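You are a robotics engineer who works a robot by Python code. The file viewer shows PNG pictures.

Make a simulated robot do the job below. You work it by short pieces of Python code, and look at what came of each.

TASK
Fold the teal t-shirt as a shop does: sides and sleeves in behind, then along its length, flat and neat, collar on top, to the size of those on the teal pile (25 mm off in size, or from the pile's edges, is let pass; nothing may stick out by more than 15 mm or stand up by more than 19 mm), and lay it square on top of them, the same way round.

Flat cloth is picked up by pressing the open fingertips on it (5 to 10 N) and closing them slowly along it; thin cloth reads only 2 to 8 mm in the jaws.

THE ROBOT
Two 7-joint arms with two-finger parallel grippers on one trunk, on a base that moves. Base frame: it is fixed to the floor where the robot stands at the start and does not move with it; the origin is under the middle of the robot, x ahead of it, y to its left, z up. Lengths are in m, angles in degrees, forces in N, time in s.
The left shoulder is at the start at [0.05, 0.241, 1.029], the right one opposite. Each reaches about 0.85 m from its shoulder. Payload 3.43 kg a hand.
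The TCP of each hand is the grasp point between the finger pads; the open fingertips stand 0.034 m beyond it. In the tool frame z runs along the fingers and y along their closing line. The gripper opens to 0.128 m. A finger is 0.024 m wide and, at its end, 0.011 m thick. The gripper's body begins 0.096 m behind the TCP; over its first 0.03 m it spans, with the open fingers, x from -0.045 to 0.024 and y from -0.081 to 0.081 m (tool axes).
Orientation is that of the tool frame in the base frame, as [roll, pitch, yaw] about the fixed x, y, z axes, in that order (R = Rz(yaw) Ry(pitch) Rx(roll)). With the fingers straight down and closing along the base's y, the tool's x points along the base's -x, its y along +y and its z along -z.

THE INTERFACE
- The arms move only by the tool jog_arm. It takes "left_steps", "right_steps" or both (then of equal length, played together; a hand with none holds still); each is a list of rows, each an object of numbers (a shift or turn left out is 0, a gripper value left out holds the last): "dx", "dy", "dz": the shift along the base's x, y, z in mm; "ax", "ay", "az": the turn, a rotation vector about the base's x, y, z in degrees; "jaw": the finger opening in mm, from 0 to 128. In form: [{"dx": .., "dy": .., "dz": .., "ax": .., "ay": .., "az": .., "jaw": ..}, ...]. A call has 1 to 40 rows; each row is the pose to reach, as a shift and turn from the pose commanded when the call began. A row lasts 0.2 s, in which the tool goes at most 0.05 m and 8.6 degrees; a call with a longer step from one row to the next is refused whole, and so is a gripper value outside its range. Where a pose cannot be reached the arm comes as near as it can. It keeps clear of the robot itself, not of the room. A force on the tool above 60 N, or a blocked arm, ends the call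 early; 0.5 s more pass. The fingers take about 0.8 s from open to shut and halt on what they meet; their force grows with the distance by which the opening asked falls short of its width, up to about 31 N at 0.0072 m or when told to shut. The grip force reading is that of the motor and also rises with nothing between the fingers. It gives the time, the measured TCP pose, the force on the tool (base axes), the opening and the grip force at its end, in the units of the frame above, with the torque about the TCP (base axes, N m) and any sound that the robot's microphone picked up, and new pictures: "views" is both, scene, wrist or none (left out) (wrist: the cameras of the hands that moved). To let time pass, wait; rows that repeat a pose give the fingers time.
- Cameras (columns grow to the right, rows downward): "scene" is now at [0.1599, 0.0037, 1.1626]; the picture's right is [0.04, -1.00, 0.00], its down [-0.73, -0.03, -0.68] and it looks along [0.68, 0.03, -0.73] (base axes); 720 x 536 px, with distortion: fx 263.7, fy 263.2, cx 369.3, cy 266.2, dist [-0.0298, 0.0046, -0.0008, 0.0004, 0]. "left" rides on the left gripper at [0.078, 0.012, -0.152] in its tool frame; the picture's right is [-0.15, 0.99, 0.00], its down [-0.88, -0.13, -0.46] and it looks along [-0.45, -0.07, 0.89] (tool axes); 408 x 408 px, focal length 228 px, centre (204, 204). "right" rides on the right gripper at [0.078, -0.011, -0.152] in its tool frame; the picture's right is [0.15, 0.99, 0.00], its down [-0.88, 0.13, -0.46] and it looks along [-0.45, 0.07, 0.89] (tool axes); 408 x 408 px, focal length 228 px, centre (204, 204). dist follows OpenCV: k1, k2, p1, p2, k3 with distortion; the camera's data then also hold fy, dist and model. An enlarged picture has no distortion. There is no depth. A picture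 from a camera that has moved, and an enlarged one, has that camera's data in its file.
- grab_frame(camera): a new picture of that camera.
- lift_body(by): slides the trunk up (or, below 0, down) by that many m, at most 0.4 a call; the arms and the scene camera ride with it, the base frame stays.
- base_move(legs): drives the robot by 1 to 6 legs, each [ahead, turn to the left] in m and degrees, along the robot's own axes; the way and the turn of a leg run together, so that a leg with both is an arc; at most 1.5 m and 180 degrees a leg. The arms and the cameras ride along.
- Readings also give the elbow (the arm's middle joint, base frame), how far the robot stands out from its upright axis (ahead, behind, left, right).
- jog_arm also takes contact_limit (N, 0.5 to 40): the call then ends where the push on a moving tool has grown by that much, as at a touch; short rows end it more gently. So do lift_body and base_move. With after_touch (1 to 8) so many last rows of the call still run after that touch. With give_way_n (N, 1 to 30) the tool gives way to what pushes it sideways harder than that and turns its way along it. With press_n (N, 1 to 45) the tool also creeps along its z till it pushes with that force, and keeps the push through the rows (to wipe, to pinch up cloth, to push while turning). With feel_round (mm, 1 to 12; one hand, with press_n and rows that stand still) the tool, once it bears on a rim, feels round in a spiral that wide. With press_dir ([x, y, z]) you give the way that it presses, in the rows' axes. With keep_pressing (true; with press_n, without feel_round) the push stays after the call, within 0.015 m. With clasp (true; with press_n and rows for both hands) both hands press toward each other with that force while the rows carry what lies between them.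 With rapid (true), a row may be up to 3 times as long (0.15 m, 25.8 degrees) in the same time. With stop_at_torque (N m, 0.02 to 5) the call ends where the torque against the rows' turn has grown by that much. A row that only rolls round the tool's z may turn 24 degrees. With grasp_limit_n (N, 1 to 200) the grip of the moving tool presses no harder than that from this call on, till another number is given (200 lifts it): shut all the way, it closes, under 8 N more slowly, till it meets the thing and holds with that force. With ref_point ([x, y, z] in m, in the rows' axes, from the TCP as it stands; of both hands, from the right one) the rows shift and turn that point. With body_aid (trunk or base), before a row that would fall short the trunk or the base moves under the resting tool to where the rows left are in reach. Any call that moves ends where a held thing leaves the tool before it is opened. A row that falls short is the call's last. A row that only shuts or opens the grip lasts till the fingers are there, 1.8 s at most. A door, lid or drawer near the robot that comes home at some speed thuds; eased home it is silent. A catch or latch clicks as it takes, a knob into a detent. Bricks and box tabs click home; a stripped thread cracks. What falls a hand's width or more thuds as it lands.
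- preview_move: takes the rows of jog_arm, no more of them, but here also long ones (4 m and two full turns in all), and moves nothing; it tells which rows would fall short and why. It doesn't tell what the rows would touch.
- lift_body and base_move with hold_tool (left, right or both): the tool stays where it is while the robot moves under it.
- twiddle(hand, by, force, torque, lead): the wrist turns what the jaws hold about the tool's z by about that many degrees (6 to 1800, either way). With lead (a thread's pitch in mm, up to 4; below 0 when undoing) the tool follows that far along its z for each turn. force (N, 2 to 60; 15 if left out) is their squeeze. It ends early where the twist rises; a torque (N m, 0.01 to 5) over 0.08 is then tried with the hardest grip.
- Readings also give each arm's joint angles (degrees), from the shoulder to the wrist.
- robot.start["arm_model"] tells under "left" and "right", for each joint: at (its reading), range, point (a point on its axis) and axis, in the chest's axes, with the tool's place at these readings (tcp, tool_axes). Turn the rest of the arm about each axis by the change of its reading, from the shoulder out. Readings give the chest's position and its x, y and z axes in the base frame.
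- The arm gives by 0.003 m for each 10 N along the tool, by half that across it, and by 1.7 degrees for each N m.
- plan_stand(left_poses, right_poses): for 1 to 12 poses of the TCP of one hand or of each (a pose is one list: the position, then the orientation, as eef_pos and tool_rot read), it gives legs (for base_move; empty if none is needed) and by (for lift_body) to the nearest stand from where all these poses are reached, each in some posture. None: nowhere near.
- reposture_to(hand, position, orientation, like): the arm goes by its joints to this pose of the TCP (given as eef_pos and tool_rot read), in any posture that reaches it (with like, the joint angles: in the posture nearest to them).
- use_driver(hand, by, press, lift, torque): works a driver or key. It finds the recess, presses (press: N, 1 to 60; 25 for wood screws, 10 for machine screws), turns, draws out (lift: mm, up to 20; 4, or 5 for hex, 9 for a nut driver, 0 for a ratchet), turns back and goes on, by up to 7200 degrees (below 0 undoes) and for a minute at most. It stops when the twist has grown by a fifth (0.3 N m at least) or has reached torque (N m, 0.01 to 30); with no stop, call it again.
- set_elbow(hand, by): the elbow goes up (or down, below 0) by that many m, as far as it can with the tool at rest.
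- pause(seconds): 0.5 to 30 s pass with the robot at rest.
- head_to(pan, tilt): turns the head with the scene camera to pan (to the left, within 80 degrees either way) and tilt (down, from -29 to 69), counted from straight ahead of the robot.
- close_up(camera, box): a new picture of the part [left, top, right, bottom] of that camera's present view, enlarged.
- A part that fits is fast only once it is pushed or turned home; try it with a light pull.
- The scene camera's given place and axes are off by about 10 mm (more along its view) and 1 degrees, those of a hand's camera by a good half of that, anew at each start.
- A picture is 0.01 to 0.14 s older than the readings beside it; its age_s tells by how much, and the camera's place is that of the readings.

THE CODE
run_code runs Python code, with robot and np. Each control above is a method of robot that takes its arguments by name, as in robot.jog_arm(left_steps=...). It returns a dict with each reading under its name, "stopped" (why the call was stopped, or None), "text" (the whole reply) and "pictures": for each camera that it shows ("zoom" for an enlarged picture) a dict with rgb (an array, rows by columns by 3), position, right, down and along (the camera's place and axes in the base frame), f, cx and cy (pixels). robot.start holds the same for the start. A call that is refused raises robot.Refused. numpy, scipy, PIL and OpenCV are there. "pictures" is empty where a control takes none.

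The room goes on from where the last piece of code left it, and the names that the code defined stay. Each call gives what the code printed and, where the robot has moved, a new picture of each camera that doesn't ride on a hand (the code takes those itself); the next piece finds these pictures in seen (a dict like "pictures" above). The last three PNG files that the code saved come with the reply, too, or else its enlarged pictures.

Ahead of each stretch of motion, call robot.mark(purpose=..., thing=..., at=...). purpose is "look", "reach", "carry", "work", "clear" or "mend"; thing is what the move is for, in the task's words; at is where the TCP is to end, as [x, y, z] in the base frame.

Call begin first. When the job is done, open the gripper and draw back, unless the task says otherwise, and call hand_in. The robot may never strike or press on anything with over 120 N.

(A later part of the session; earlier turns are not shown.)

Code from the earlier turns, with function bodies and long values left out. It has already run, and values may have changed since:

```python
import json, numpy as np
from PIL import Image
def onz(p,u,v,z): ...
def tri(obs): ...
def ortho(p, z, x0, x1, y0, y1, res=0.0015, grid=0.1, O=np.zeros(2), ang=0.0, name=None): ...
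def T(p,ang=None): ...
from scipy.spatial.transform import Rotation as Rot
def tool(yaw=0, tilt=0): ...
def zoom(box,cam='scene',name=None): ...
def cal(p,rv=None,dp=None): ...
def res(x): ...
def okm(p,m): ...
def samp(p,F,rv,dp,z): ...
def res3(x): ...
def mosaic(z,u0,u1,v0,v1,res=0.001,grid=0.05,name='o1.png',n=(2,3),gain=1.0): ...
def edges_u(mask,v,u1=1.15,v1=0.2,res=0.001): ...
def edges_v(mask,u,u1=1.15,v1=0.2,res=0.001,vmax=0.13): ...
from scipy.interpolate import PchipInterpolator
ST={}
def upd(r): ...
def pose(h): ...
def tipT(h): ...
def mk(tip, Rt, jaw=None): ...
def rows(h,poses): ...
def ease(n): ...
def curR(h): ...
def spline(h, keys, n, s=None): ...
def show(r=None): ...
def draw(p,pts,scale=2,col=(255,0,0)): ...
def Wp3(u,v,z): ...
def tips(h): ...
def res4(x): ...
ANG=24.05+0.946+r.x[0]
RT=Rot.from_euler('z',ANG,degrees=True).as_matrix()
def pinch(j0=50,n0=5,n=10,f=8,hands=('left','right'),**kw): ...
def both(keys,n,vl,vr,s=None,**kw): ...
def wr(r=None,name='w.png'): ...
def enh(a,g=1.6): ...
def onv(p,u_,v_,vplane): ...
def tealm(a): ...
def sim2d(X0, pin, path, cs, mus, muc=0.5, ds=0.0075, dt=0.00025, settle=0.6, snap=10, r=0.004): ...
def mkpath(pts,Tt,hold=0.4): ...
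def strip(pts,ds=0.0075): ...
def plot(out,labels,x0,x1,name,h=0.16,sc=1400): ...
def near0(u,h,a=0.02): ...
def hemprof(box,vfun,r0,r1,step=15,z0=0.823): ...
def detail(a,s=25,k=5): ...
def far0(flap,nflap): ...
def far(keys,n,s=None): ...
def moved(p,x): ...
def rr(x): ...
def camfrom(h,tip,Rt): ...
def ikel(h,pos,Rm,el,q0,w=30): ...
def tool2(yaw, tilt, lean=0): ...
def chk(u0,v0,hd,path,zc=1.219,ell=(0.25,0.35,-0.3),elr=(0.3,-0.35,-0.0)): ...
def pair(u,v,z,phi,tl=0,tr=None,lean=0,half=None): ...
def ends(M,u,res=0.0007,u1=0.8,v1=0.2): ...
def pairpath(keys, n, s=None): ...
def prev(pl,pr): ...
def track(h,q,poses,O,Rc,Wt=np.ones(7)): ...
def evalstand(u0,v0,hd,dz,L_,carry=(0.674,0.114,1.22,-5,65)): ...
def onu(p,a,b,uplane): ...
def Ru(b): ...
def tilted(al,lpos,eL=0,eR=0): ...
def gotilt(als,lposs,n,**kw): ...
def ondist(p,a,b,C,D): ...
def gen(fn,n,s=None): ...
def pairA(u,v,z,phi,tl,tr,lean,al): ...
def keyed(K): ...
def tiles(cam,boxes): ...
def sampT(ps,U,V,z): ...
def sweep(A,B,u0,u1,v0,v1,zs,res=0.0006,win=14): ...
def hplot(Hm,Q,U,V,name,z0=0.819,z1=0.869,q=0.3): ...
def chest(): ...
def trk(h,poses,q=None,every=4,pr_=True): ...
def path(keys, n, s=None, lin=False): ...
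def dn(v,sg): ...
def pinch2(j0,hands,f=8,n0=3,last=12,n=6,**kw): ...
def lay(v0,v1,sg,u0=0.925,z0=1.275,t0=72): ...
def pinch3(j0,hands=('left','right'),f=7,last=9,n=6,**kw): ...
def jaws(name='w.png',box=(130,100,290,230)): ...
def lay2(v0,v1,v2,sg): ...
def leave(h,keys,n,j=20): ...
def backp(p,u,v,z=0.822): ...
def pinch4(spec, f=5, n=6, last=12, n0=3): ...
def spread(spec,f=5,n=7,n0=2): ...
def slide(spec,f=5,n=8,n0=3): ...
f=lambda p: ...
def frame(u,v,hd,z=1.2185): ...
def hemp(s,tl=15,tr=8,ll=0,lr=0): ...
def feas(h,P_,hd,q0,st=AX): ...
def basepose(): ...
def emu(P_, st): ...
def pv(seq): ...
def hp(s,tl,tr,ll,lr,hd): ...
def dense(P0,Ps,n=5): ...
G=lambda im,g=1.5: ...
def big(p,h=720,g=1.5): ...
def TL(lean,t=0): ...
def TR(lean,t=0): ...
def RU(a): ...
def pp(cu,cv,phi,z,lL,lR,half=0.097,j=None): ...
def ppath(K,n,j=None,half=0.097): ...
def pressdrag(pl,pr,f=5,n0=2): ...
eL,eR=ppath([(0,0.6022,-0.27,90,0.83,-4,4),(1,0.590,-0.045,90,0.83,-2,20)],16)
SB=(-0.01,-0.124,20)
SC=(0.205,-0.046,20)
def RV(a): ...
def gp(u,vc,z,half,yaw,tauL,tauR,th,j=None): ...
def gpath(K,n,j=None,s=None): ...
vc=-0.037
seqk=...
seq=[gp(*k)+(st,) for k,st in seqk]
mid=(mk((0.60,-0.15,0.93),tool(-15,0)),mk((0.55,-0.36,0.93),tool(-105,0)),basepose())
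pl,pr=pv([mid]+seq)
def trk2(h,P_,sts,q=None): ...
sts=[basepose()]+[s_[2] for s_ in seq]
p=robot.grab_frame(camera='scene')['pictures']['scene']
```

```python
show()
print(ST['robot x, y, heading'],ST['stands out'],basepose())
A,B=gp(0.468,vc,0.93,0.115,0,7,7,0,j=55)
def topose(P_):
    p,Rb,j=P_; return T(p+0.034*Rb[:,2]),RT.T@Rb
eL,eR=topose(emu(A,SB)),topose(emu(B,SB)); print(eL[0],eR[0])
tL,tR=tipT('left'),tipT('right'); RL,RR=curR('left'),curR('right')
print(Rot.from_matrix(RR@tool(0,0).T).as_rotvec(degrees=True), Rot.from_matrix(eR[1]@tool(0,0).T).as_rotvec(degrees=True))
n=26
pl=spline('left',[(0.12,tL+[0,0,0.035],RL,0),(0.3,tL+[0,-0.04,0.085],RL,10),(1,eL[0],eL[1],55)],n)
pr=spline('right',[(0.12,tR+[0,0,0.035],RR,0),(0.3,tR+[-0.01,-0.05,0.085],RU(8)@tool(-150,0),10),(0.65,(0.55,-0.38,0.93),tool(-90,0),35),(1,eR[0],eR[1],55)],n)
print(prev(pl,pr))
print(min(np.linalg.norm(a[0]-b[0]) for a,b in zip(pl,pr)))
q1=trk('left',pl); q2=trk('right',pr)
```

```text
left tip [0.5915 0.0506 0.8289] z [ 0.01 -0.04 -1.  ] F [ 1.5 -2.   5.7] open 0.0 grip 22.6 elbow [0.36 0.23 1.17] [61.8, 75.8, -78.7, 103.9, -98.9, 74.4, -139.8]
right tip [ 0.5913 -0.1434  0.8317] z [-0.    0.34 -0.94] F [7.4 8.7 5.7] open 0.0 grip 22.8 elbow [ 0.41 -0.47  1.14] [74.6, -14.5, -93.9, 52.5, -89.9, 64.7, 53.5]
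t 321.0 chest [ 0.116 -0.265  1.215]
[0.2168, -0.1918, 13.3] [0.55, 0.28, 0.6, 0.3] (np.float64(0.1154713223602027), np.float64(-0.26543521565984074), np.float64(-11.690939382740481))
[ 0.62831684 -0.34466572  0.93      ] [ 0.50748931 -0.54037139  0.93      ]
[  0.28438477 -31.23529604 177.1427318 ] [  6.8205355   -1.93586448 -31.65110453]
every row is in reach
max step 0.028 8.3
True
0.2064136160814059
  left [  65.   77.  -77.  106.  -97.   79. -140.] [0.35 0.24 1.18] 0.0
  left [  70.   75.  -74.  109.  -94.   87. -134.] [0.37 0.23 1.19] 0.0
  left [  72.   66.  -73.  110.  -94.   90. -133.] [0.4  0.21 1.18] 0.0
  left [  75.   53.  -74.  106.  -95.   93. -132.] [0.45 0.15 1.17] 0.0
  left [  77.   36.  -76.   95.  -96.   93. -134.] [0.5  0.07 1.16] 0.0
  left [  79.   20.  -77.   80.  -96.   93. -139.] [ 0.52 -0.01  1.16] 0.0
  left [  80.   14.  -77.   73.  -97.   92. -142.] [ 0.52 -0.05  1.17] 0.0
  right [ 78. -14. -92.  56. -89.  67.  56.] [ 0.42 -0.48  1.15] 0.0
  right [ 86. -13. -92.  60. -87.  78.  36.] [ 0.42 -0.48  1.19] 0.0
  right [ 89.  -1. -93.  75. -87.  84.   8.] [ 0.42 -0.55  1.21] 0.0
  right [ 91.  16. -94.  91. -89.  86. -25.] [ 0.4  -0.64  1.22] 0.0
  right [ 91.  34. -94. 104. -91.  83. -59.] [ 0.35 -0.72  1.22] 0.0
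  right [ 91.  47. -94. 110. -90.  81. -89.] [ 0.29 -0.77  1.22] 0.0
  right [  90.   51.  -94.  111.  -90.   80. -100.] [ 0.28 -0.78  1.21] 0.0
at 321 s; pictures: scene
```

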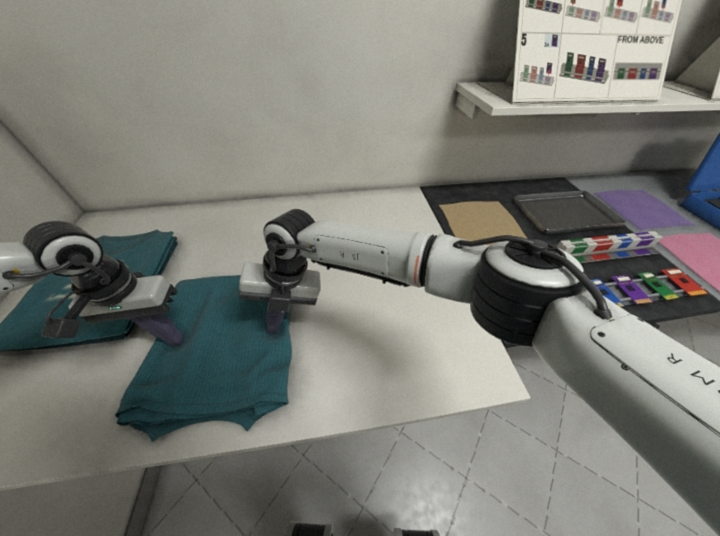

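```python
robot.mark(purpose='reach',thing='teal t-shirt (shoulders)',at=[float(x) for x in A[0]])
r=robot.jog_arm(left_steps=rows('left',pl),right_steps=rows('right',pr)); show(r)
P=cal(robot.grab_frame(camera='scene')['pictures']['scene'])
for px in [(595,305),(562,262),(530,398),(515,228)]:
    print(px,T(onz(P,px,0.805)).round(3))
_=mosaic(0.83,0.33,0.85,-0.3,0.2,res=0.0006,gain=1.5)
```

```text
stopped: None
left tip [ 0.6279 -0.3431  0.9256] z [-0.07 -0.09 -0.99] F [ 0.9  1.7 -2.4] open 0.0577 grip 0.0 elbow [ 0.52 -0.05  1.16] [79.8, 13.5, -77.7, 72.5, -97.0, 92.7, -142.8]
right tip [ 0.5066 -0.5389  0.9277] z [ 0.06  0.11 -0.99] F [1.9 4.4 0. ] open 0.0549 grip 0.0 elbow [ 0.28 -0.78  1.21] [89.2, 51.4, -92.7, 111.1, -90.1, 80.2, -100.1]
t 327.0 chest [ 0.116 -0.264  1.215]
Traceback (most recent call last):
  File "code133", line 5, in <module>
    print(px,T(onz(P,px,0.805)).round(3))
               ~~~^^^^^^^^^^^^
TypeError: onz() missing 1 required positional argument: 'z'
at 327 s; pictures: scene
```

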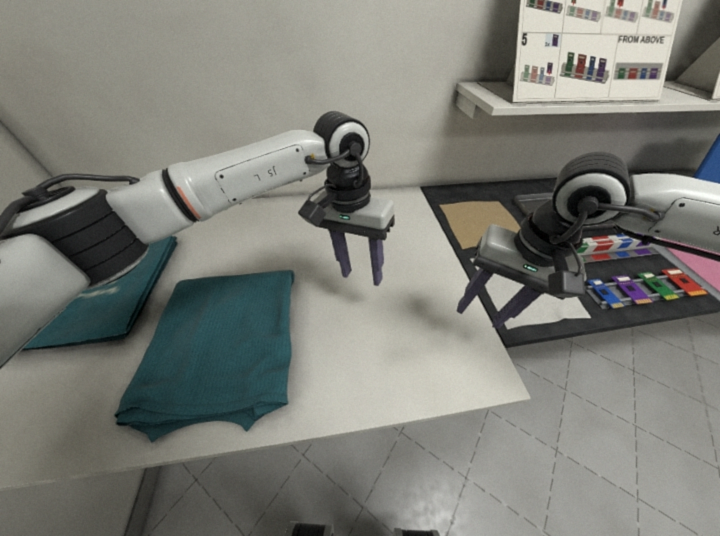

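```python
P=cal(robot.grab_frame(camera='scene')['pictures']['scene'])
for px in [(595,305),(582,250),(530,398),(515,228)]:
    print(px,T(onz(P,*px,0.805)).round(3))
_=mosaic(0.83,0.35,0.80,-0.25,0.17,res=0.0005,gain=1.6)
z=zoom((100,370,300,460),name='z.png')
```

```text
(595, 305) [ 0.553 -0.919  0.805]
(582, 250) [ 0.737 -1.026  0.805]
(530, 398) [ 0.381 -0.632  0.805]
(515, 228) [ 0.862 -0.874  0.805]
at 327 s; pictures: o1.png, z.png
```

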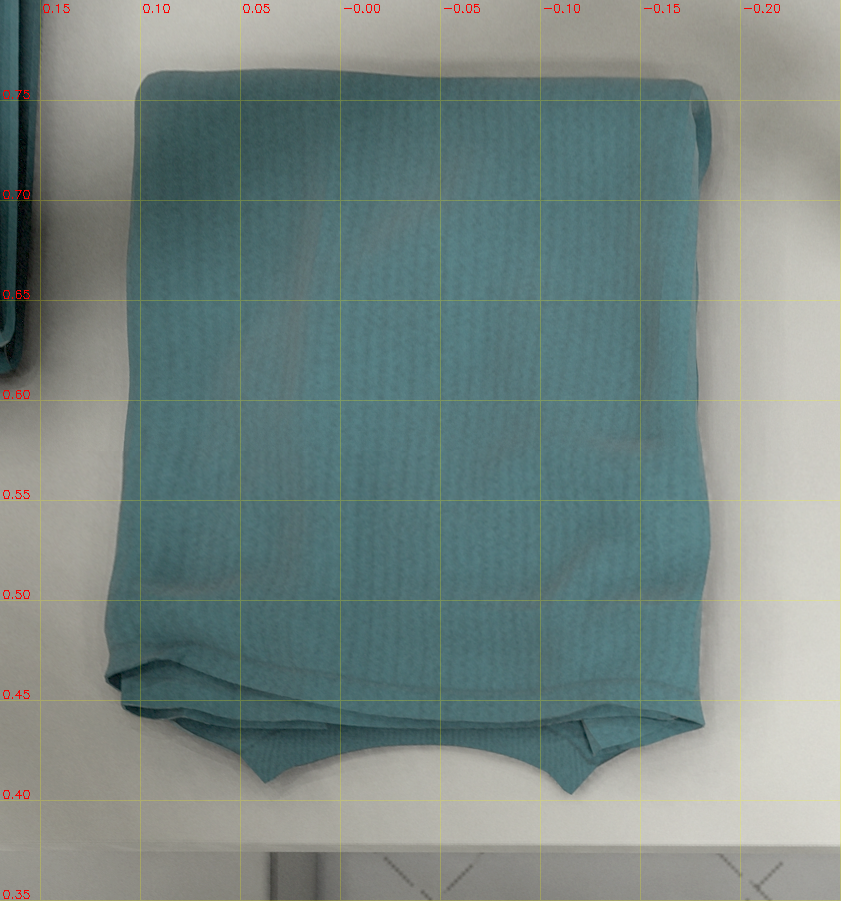

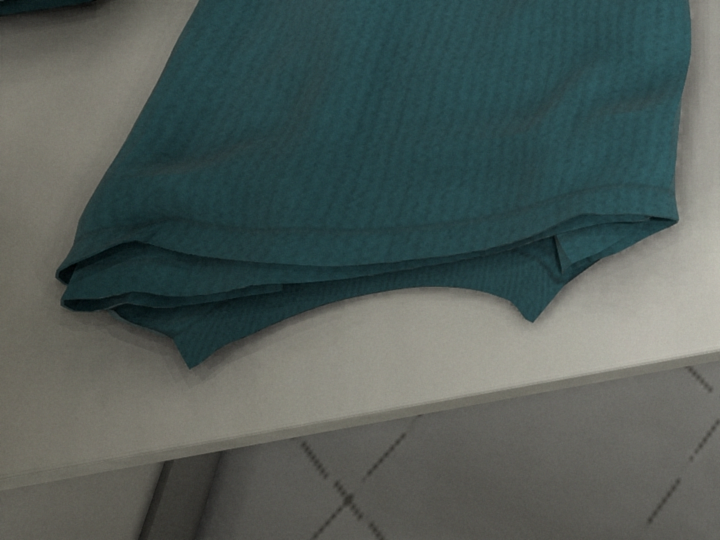

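```python
u0,v0,h0=basepose(); d=np.array([SB[0]-u0,SB[1]-v0]); hd=np.degrees(np.arctan2(-d[1],-d[0])); L=float(np.linalg.norm(d))
legs=[[0,float(hd-h0)],[-L,0],[0,float(SB[2]-hd)]]; print(legs)
robot.mark(purpose='reach',thing='teal t-shirt (shoulders)',at=[float(x) for x in A[0]])
r=robot.base_move(legs=legs); show(r); print(basepose(),ST['stands out'])
P=wr()
```

```text
[[0, -36.73188932489644], [-0.18906869905820892, 0], [0, 68.42282870763692]]
stopped: None
left tip [0.4643 0.0843 0.9255] z [-0.01 -0.12 -0.99] F [-0.3  1.3 -2.3] open 0.0546 grip 0.2 elbow [0.21 0.28 1.16] [79.8, 13.5, -77.7, 72.7, -97.1, 92.6, -142.3]
right tip [ 0.4671 -0.1468  0.9281] z [-0.    0.13 -0.99] F [1.2 2.3 0.2] open 0.0549 grip 0.0 elbow [ 0.4  -0.47  1.21] [89.2, 51.6, -92.6, 111.3, -90.2, 80.1, -100.6]
t 333.5 chest [-0.01  -0.124  1.215]
(np.float64(-0.010686623818127933), np.float64(-0.12068428261944394), np.float64(20.909060617259517)) [0.58, 0.28, 0.36, 0.53]
at 333 s; pictures: scene, w.png
```

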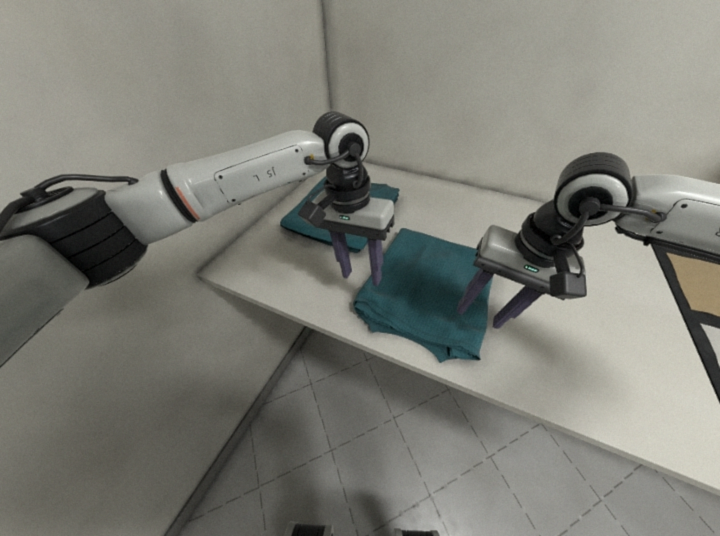

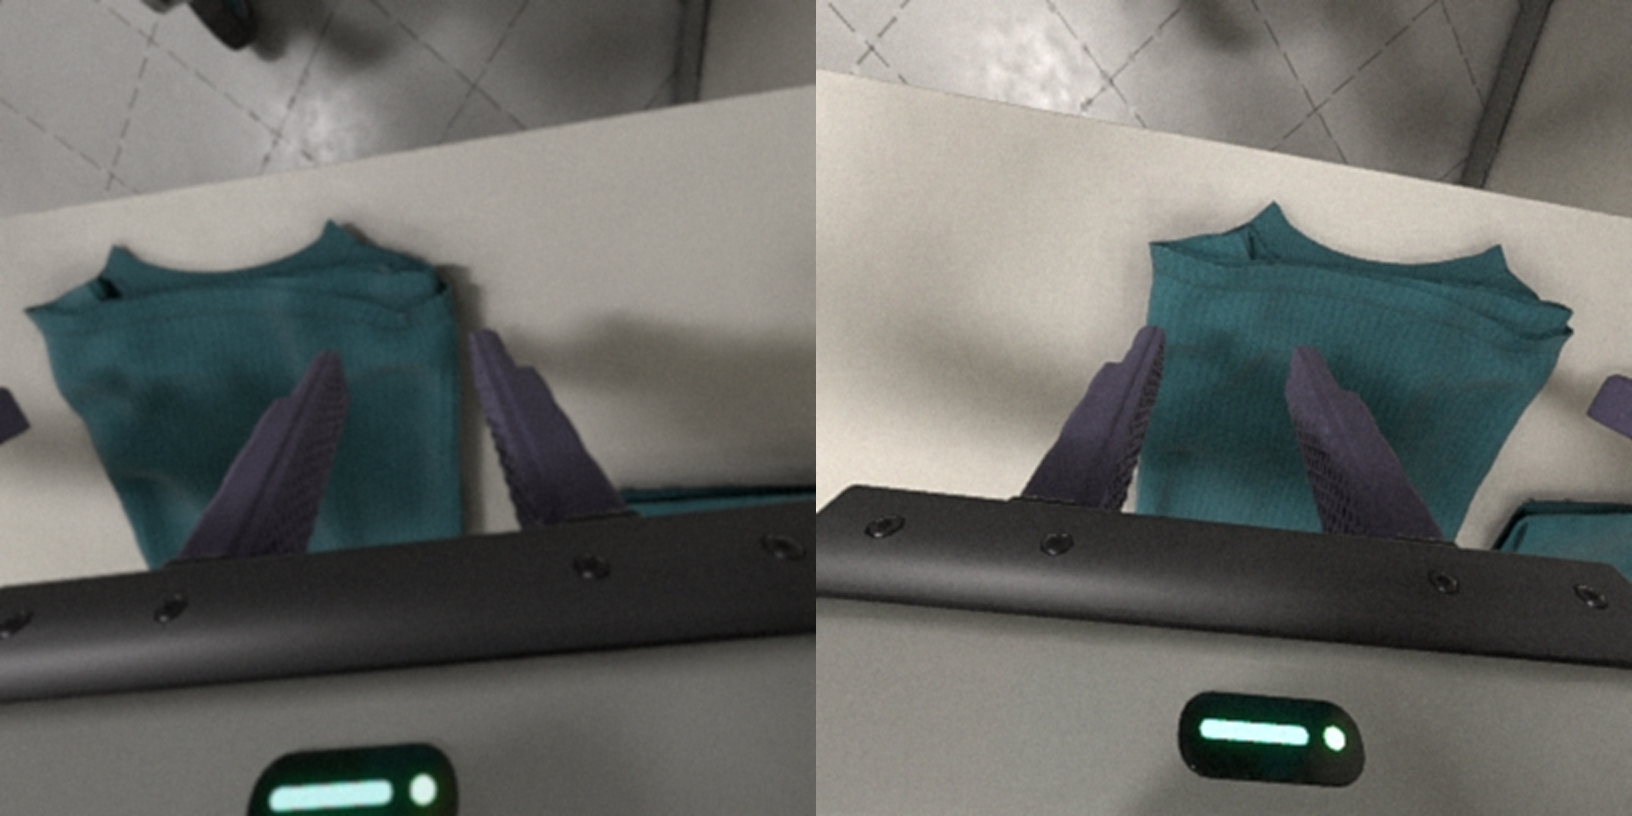

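```python
L_,R_=P['left'],P['right']
def tw(a,b):
    return tri([(L_,a[0]/2,a[1]/2),(R_,(b[0]-816)/2,b[1]/2)])
try:
    for nme,a,b in [('tipR',(115,245),(1275,201)),('tipL',(331,220),(1501,245)),('hemR',(25,310),(1150,242)),('hemLtop',(453,286),(1573,328)),('hemLlow',(434,268),(1571,311))]:
        o=tw(a,b); print(nme,o)
except Exception as e: print(e)
ims=[]
for h in('left','right'):
    ims.append(ortho(P[h],0.83,0.38,0.62,-0.24,0.17,res=0.0005,grid=0.05,ang=ANG))
im=np.vstack(ims); Image.fromarray(np.clip(255*(im/255.)**(1/1.5),0,255).astype(np.uint8)).save('o1.png')
z1=zoom((150,90,260,200),cam='left'); z2=zoom((140,80,250,190),cam='right')
Image.fromarray(np.clip(255*(np.hstack([z1['rgb'],z2['rgb']])/255.)**(1/1.6),0,255).astype(np.uint8)).save('z.png')
```

```text
tipR (array([0.41106686, 0.06593868, 0.81885209]), [0.0017, 0.0017])
tipL (array([0.34962627, 0.20268953, 0.82820607]), [0.0019, 0.0019])
hemR (array([0.46962268, 0.01490271, 0.8358901 ]), [0.0016, 0.0016])
hemLtop (array([0.35957358, 0.28249741, 0.84211577]), [0.0019, 0.0019])
hemLlow (array([0.35341729, 0.26891403, 0.84348144]), [0.0017, 0.0017])
at 333 s; pictures: o1.png, z.png
```

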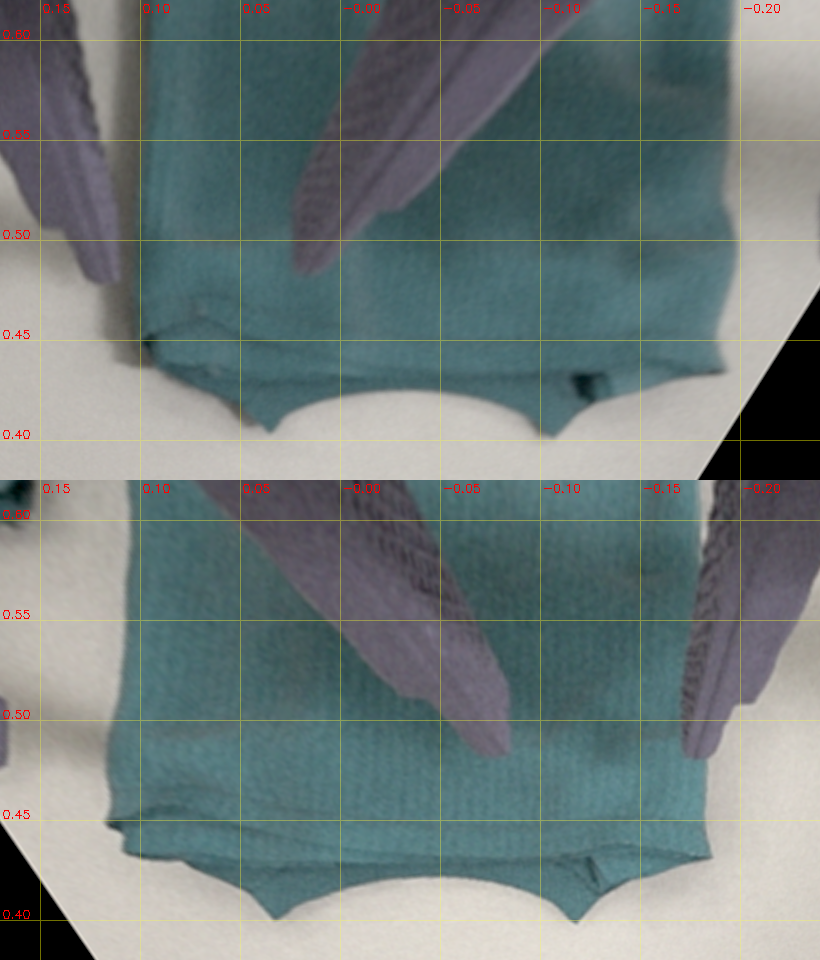

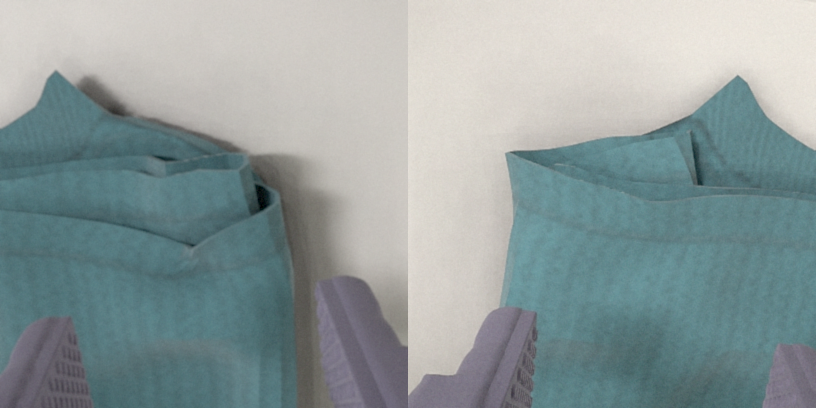

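```python
for nme,a,b in [('tipR',(115,245),(1275,201)),('tipL',(331,220),(1501,245)),('hemR',(25,310),(1150,242)),('hemLtop',(453,286),(1573,328)),('hemLlow',(434,268),(1571,311))]:
    print(nme,T(tw(a,b)[0]).round(4))
print(T(L_['position']).round(3),T(R_['position']).round(3))
for px in [(456,330),(459,400),(461,500)]: print('L edge',[T(onz(L_,px[0]/2,px[1]/2,z)).round(3) for z in (0.825,0.84)])
for px in [(1150,290),(1147,325),(1137,490)]: print('R edge',[T(onz(R_,(px[0]-816)/2,px[1]/2,z)).round(3) for z in (0.825,0.835)])
_=mosaic(0.83,0.35,0.80,-0.25,0.17,res=0.0005,gain=1.6)
```

```text
tipR [ 0.4004 -0.1139  0.8189]
tipL [0.4025 0.036  0.8282]
hemR [ 0.432  -0.1849  0.8359]
hemLtop [0.4453 0.1041 0.8421]
hemLlow [0.4339 0.0944 0.8435]
[0.388 0.116 1.11 ] [ 0.391 -0.183  1.112]
L edge [array([0.479, 0.103, 0.825]), array([0.474, 0.104, 0.84 ])]
L edge [array([0.529, 0.101, 0.825]), array([0.522, 0.101, 0.84 ])]
L edge [array([0.617, 0.095, 0.825]), array([0.604, 0.096, 0.84 ])]
R edge [array([ 0.46 , -0.182,  0.825]), array([ 0.458, -0.183,  0.835])]
R edge [array([ 0.483, -0.182,  0.825]), array([ 0.479, -0.182,  0.835])]
R edge [array([ 0.614, -0.179,  0.825]), array([ 0.607, -0.179,  0.835])]
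at 333 s; pictures: o1.png
```

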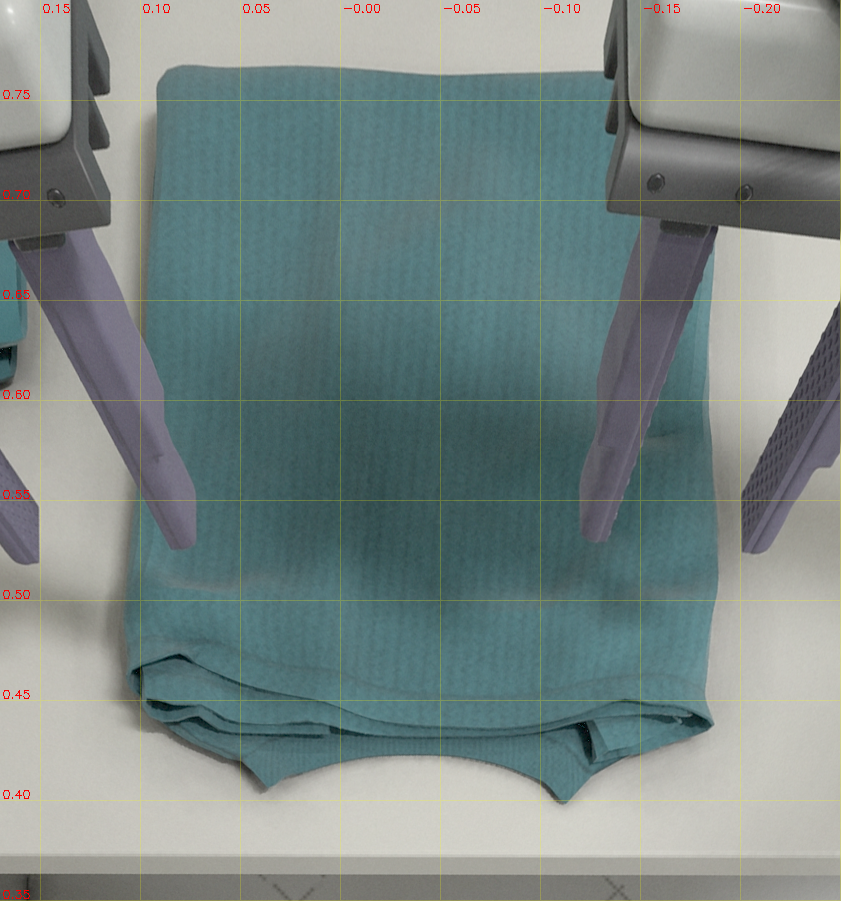

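```python
def tabpose(h,u,vin,zin,tau,j,yaw=0,th=0):
    s=1 if h=='left' else -1
    R_=RV(th)@RU(-s*tau)@tool(yaw,0); out=RV(th)@RU(-s*tau)@np.array([0,s,0.])
    return np.array([u,vin,zin])+out*j/2000, R_
UG={'left':0.473,'right':0.468}; VIN={'left':0.054,'right':-0.127}; J0={'left':58,'right':64}
pth={}
for h in UG:
    p1,R1=tabpose(h,UG[h],VIN[h],0.836,7,J0[h])
    pth[h]=spline(h,[(0.55,p1+[0,0,0.035],R1,J0[h]),(1,p1,R1,J0[h])],8); print(p1)
if prev(pth['left'],pth['right']):
    robot.mark(purpose='reach',thing='teal t-shirt (shoulders)',at=[float(x) for x in pth['left'][-1][0]])
    r=robot.jog_arm(left_steps=rows('left',pth['left']),right_steps=rows('right',pth['right'])); show(r)
    jaws(box=(130,100,290,230))
    z=zoom((330,270,520,380),name='z.png')
```

```text
[0.473      0.08278384 0.83246579]
[ 0.468      -0.15876148  0.83210018]
every row is in reach
max step 0.016 0.3
stopped: None
left tip [0.4729 0.0829 0.8326] z [ 0.   -0.12 -0.99] F [ 0.3  0.6 -2.2] open 0.0577 grip 0.1 elbow [0.21 0.26 1.12] [72.2, 11.2, -82.2, 65.9, -102.0, 82.9, -147.1]
right tip [ 0.4679 -0.1589  0.8316] z [-0.    0.12 -0.99] F [-0.2  3.3  1.2] open 0.0633 grip 0.0 elbow [ 0.39 -0.47  1.17] [78.5, 51.7, -97.2, 108.1, -100.4, 70.0, -101.6]
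t 335.6 chest [-0.01  -0.124  1.215]
at 336 s; pictures: scene, w.png, z.png
```

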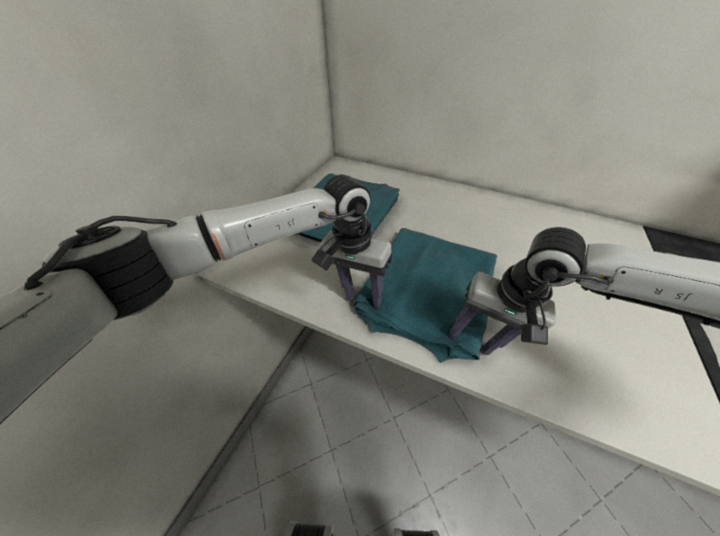

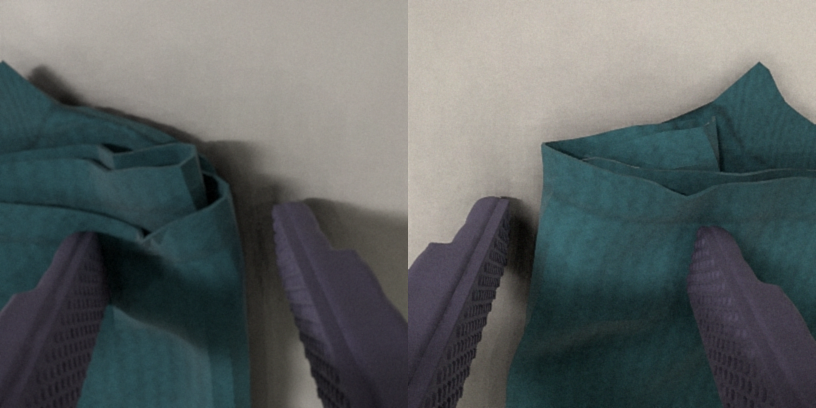

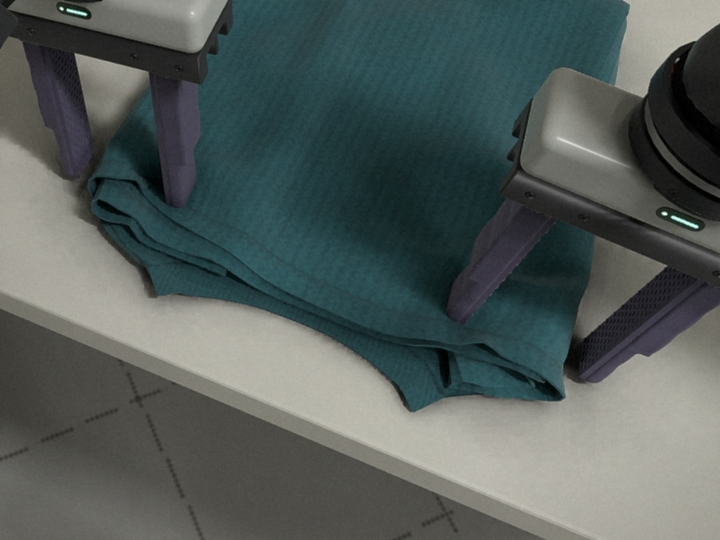

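```python
def tabpinch(UG,VIN,J0,t0=7,t1=14,f=6,n0=4,js=None,jend=10,yaw=0):
    kw={}
    for h in UG:
        s=1 if h=='left' else -1
        zin=tipT(h)[2]+np.sin(np.radians(t0))*J0[h]/2000
        seq=[(J0[h],J0[h])]*n0+[(j,max(j,jend)) for j in list(np.linspace(J0[h],14,8)[1:])+[9,4,0,0,0]]
        ps=[]
        for j,jg in seq:
            k=(J0[h]-jg)/(J0[h]-jend); p,R_=tabpose(h,UG[h],VIN[h],zin,t0+(t1-t0)*k,jg,yaw=s*yaw); ps.append(mk(p,R_,j))
        kw[h+'_steps']=rows(h,ps)
    r=robot.jog_arm(**kw,press_n=f,press_dir=[0,0,-1],grasp_limit_n=200); show(r); return r
robot.mark(purpose='work',thing='teal t-shirt (pinch both shoulders)',at=[float(x) for x in mk(*tabpose('left',0.473,0.054,0.828,14,10))[0]])
r=tabpinch(UG,VIN,J0)
jaws(box=(130,100,290,230))
z=zoom((330,270,520,380),name='z.png')
```

```text
stopped: None
left tip [0.4738 0.059  0.8257] z [ 0.   -0.25 -0.97] F [-0.1  3.7  6. ] open 0.008 grip 19.4 elbow [0.21 0.26 1.11] [69.4, 11.3, -79.3, 63.7, -98.1, 79.6, -151.6]
right tip [ 0.4687 -0.1318  0.8267] z [ 0.01  0.24 -0.97] F [0.9 2.9 5.9] open 0.0073 grip 19.1 elbow [ 0.39 -0.48  1.16] [75.6, 52.2, -95.7, 107.8, -101.2, 62.9, -102.1]
t 339.2 chest [-0.011 -0.124  1.215]
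at 339 s; pictures: scene, w.png, z.png
```

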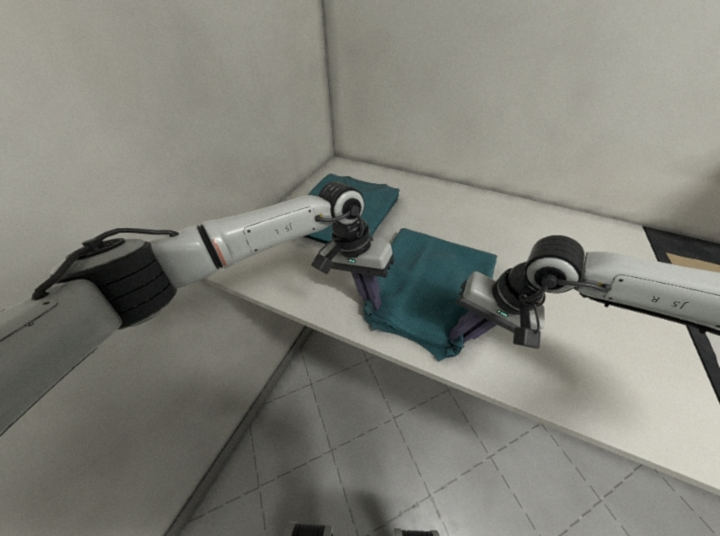

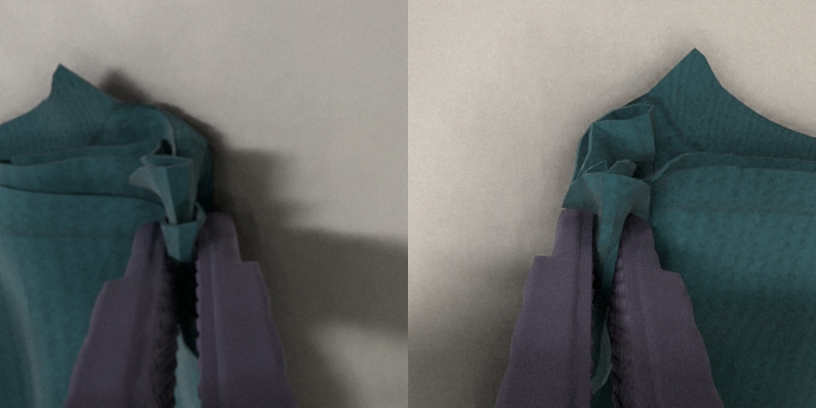

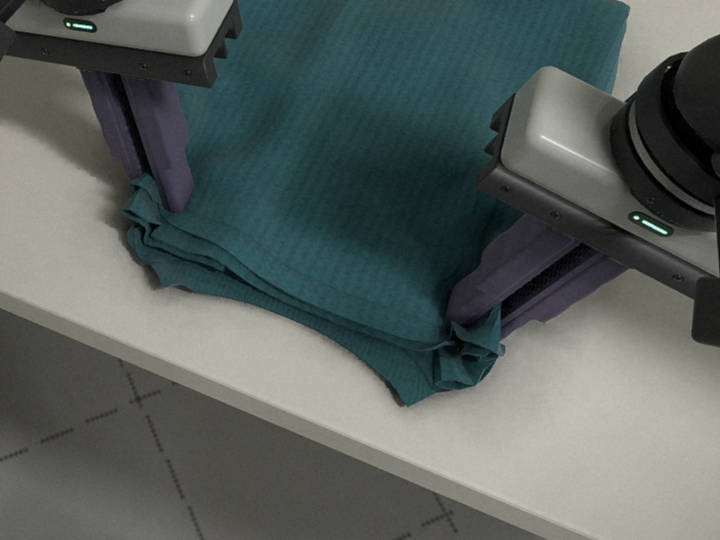

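```python
vc=-0.0364
def gp2(u,vc,z,half,yaw,tauL,tauR,th,j=None):
    a,b=gp(u,vc,z,half,yaw,tauL,tauR,th,j); return a,b
gL=gp(0.455,vc,0.862,0.0955,0,16,16,0)
pl=spline('left',[(0.4,(0.473,0.059,0.838),curR('left'),0),(1,(0.458,0.059,0.862),topose(gL[0])[1],0)],5)
pr=spline('right',[(0.4,(0.468,-0.132,0.838),curR('right'),0),(1,(0.454,-0.132,0.862),topose(gL[1])[1],0)],5)
pl=[(a,b,0) for a,b,c in pl]; pr=[(a,b,0) for a,b,c in pr]
robot.mark(purpose='work',thing='teal t-shirt (turn face up)',at=[float(x) for x in pl[-1][0]])
r=robot.jog_arm(left_steps=rows('left',pl),right_steps=rows('right',pr)); show(r)
jaws(box=(110,80,310,240))
z=zoom((320,250,520,380),name='z.png')
```

```text
stopped: None
left tip [0.4574 0.0587 0.8579] z [ 0.   -0.27 -0.96] F [-0.2  1.4 -2.8] open 0.0077 grip 18.6 elbow [0.2  0.28 1.12] [71.0, 15.7, -77.9, 72.4, -96.4, 82.1, -146.7]
right tip [ 0.4536 -0.1322  0.8586] z [-0.    0.27 -0.96] F [ 0.5  3.7 -0.5] open 0.007 grip 18.5 elbow [ 0.38 -0.49  1.17] [77.7, 55.5, -93.7, 113.7, -99.1, 64.8, -100.8]
t 340.6 chest [-0.01  -0.124  1.215]
at 341 s; pictures: scene, w.png, z.png
```

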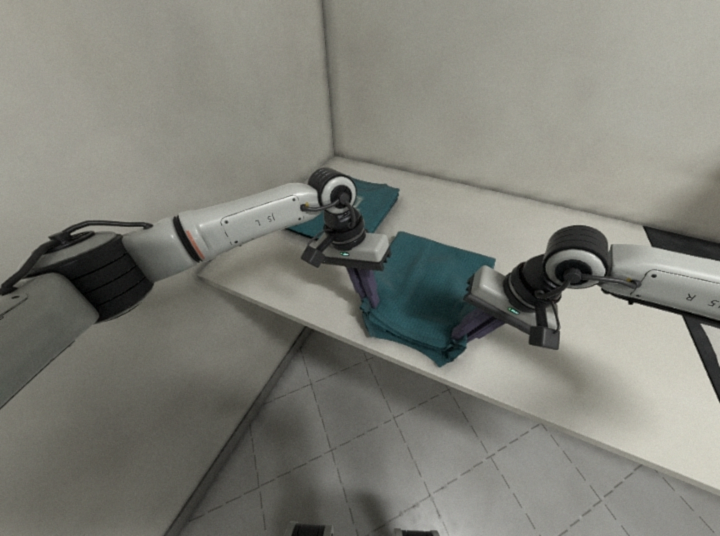

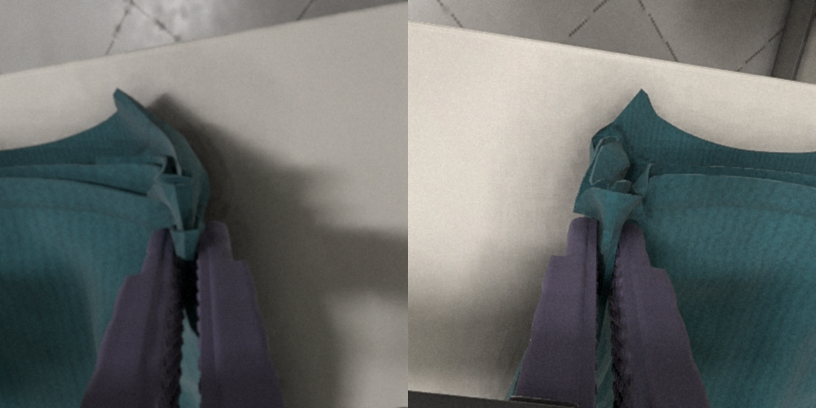

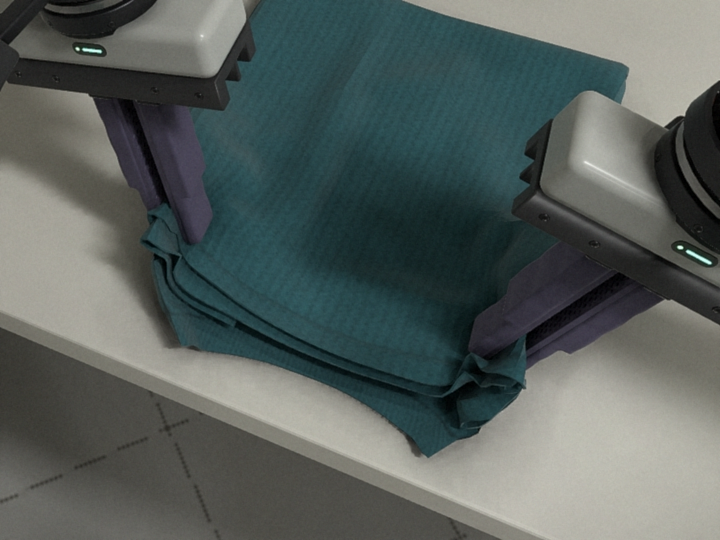

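```python
K1=[(0,0.456,vc,0.859,0.0955,0,16,16,0),(0.5,0.39,vc,0.865,0.0955,2,18,18,0),(1,0.32,vc,0.868,0.0945,10,20,20,0)]
pl1,pr1=gpath(K1,9,j=0)
K2=[(0,0.32,vc,0.868,0.0945,10,20,20,0),(0.22,0.345,vc,0.890,0.088,50,34,34,0),(0.42,0.38,vc,0.902,0.085,90,38,38,0),(0.63,0.425,vc,0.905,0.088,135,32,32,4),(0.8,0.48,vc,0.903,0.093,168,22,22,10),(1,0.60,vc,0.90,0.095,180,14,16,18)]
pl2,pr2=gpath(K2,31,j=0,s=np.arange(1,32)/31)
print(prev(pl1+pl2,pr1+pr2))
qL=trk('left',pl1+pl2); qR=trk('right',pr1+pr2)
P=wr()
```

```text
every row is in reach
max step 0.023 7.1
True
  left [  68.   26.  -77.   90.  -96.   81. -138.] [0.16 0.32 1.11] 0.0
  left [  65.   36.  -76.  108.  -97.   80. -124.] [0.12 0.36 1.11] 0.0
  left [  61.   39.  -73.  107.  -91.   76. -112.] [0.1  0.37 1.1 ] 0.0
  left [ 60.  39. -70. 102. -84.  75. -95.] [0.09 0.37 1.1 ] 0.0
  left [ 61.  37. -69.  96. -80.  75. -73.] [0.11 0.36 1.1 ] 0.0
  left [ 64.  33. -71.  90. -79.  75. -49.] [0.12 0.35 1.1 ] 0.0
  left [ 68.  30. -73.  87. -83.  74. -20.] [0.14 0.34 1.12] 0.0
  left [ 72.  25. -77.  83. -89.  73.  10.] [0.17 0.33 1.13] 0.0
  left [ 76.  18. -79.  74. -96.  72.  24.] [0.2  0.29 1.14] 0.0
  left [ 78.   3. -80.  49. -99.  68.  20.] [0.24 0.23 1.16] 0.0
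  left [ 78.   3. -80.  49. -99.  68.  20.] [0.24 0.23 1.16] 0.0
  right [  76.   59.  -94.  126. -105.   64.  -90.] [ 0.37 -0.51  1.17] 0.0
  right [  73.   61.  -95.  139. -115.   64.  -70.] [ 0.37 -0.52  1.16] 0.0
  right [  69.   68.  -93.  141. -116.   55.  -56.] [ 0.34 -0.55  1.17] 0.0
  right [  67.   74.  -91.  139. -111.   46.  -41.] [ 0.32 -0.57  1.17] 0.0
  right [  66.   75.  -88.  135. -103.   42.  -24.] [ 0.31 -0.57  1.18] 0.0
  right [ 67.  74. -86. 131. -99.  44.  -2.] [ 0.32 -0.57  1.18] 0.0
  right [  69.   71.  -85.  128. -101.   50.   28.] [ 0.33 -0.56  1.17] 0.0
  right [  72.   65.  -83.  124. -105.   60.   59.] [ 0.35 -0.53  1.17] 0.0
  right [  74.   59.  -83.  115. -109.   66.   71.] [ 0.37 -0.51  1.17] 0.0
  right [  75.   52.  -83.  100. -111.   66.   69.] [ 0.39 -0.48  1.17] 0.0
  right [  75.   52.  -83.  100. -111.   66.   69.] [ 0.39 -0.48  1.17] 0.0
at 341 s; pictures: scene, w.png
```

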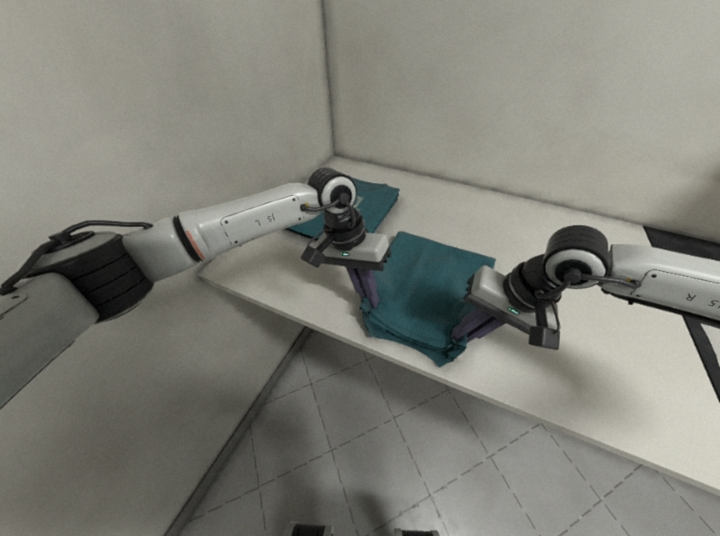

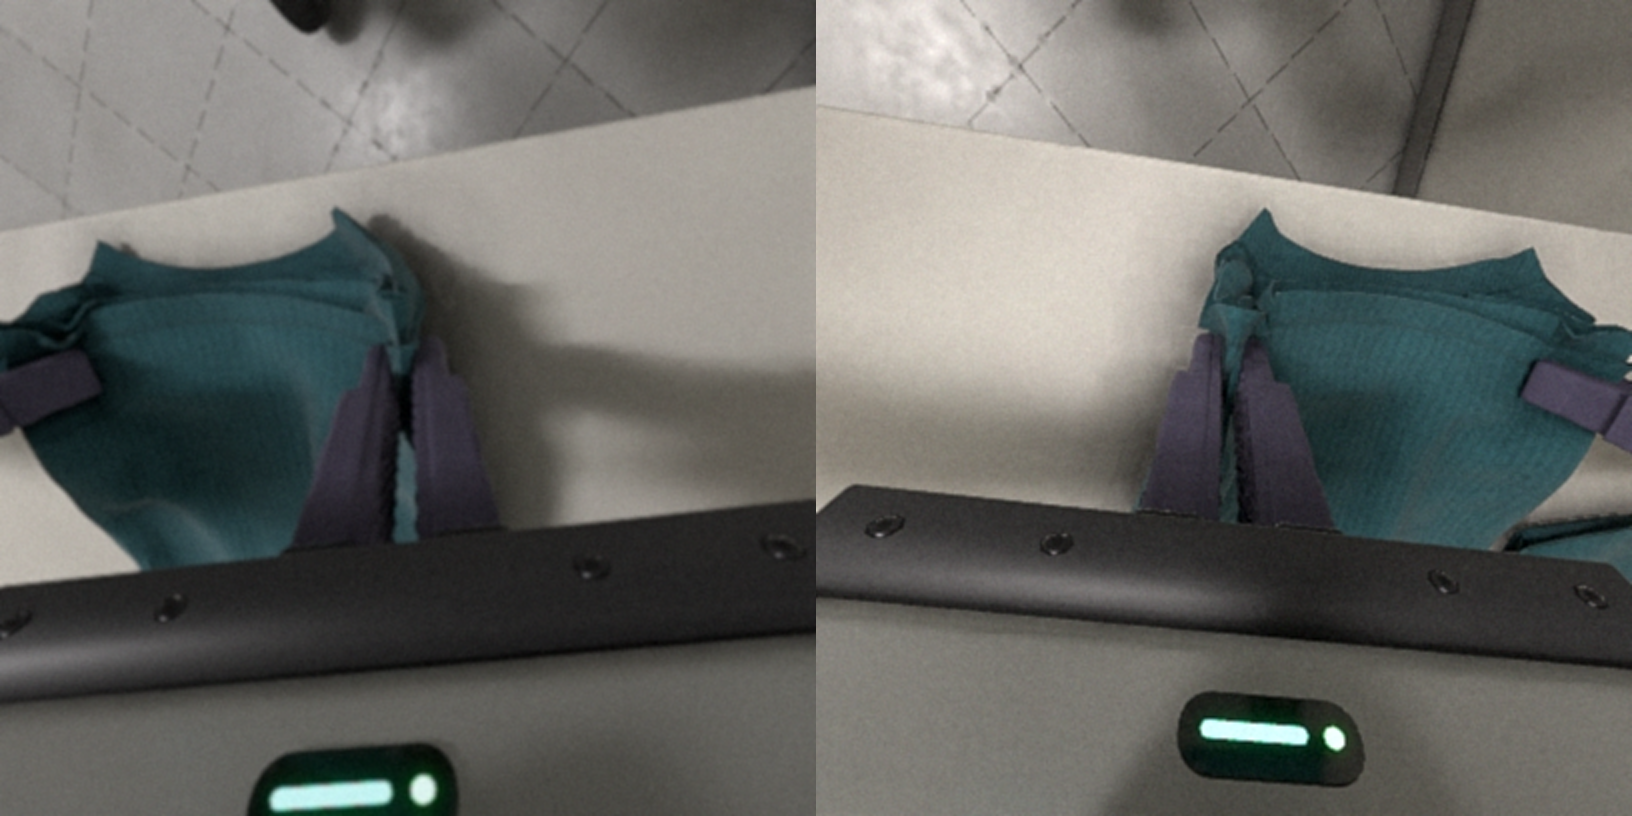

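```python
k=15
robot.mark(purpose='work',thing='teal t-shirt (turn face up)',at=[float(x) for x in pl2[k-1][0]])
r=robot.jog_arm(left_steps=rows('left',pl1+pl2[:k]),right_steps=rows('right',pr1+pr2[:k])); show(r)
P=wr()
z=zoom((270,230,530,425),name='z.png')
```

```text
stopped: None
left tip [0.3924 0.0484 0.9034] z [ 0.02 -0.61 -0.79] F [ 1.8  3.2 -1.1] open 0.0073 grip 17.9 elbow [0.12 0.35 1.1 ] [63.5, 33.7, -69.9, 90.5, -79.6, 74.6, -48.6]
right tip [ 0.3926 -0.1214  0.9034] z [ 0.01  0.6  -0.8 ] F [ 4.1 11.3  1.7] open 0.0066 grip 17.3 elbow [ 0.32 -0.57  1.18] [67.3, 74.1, -87.0, 131.4, -98.9, 43.7, -1.1]
t 346.1 chest [-0.01  -0.124  1.215]
at 347 s; pictures: scene, w.png, z.png
```

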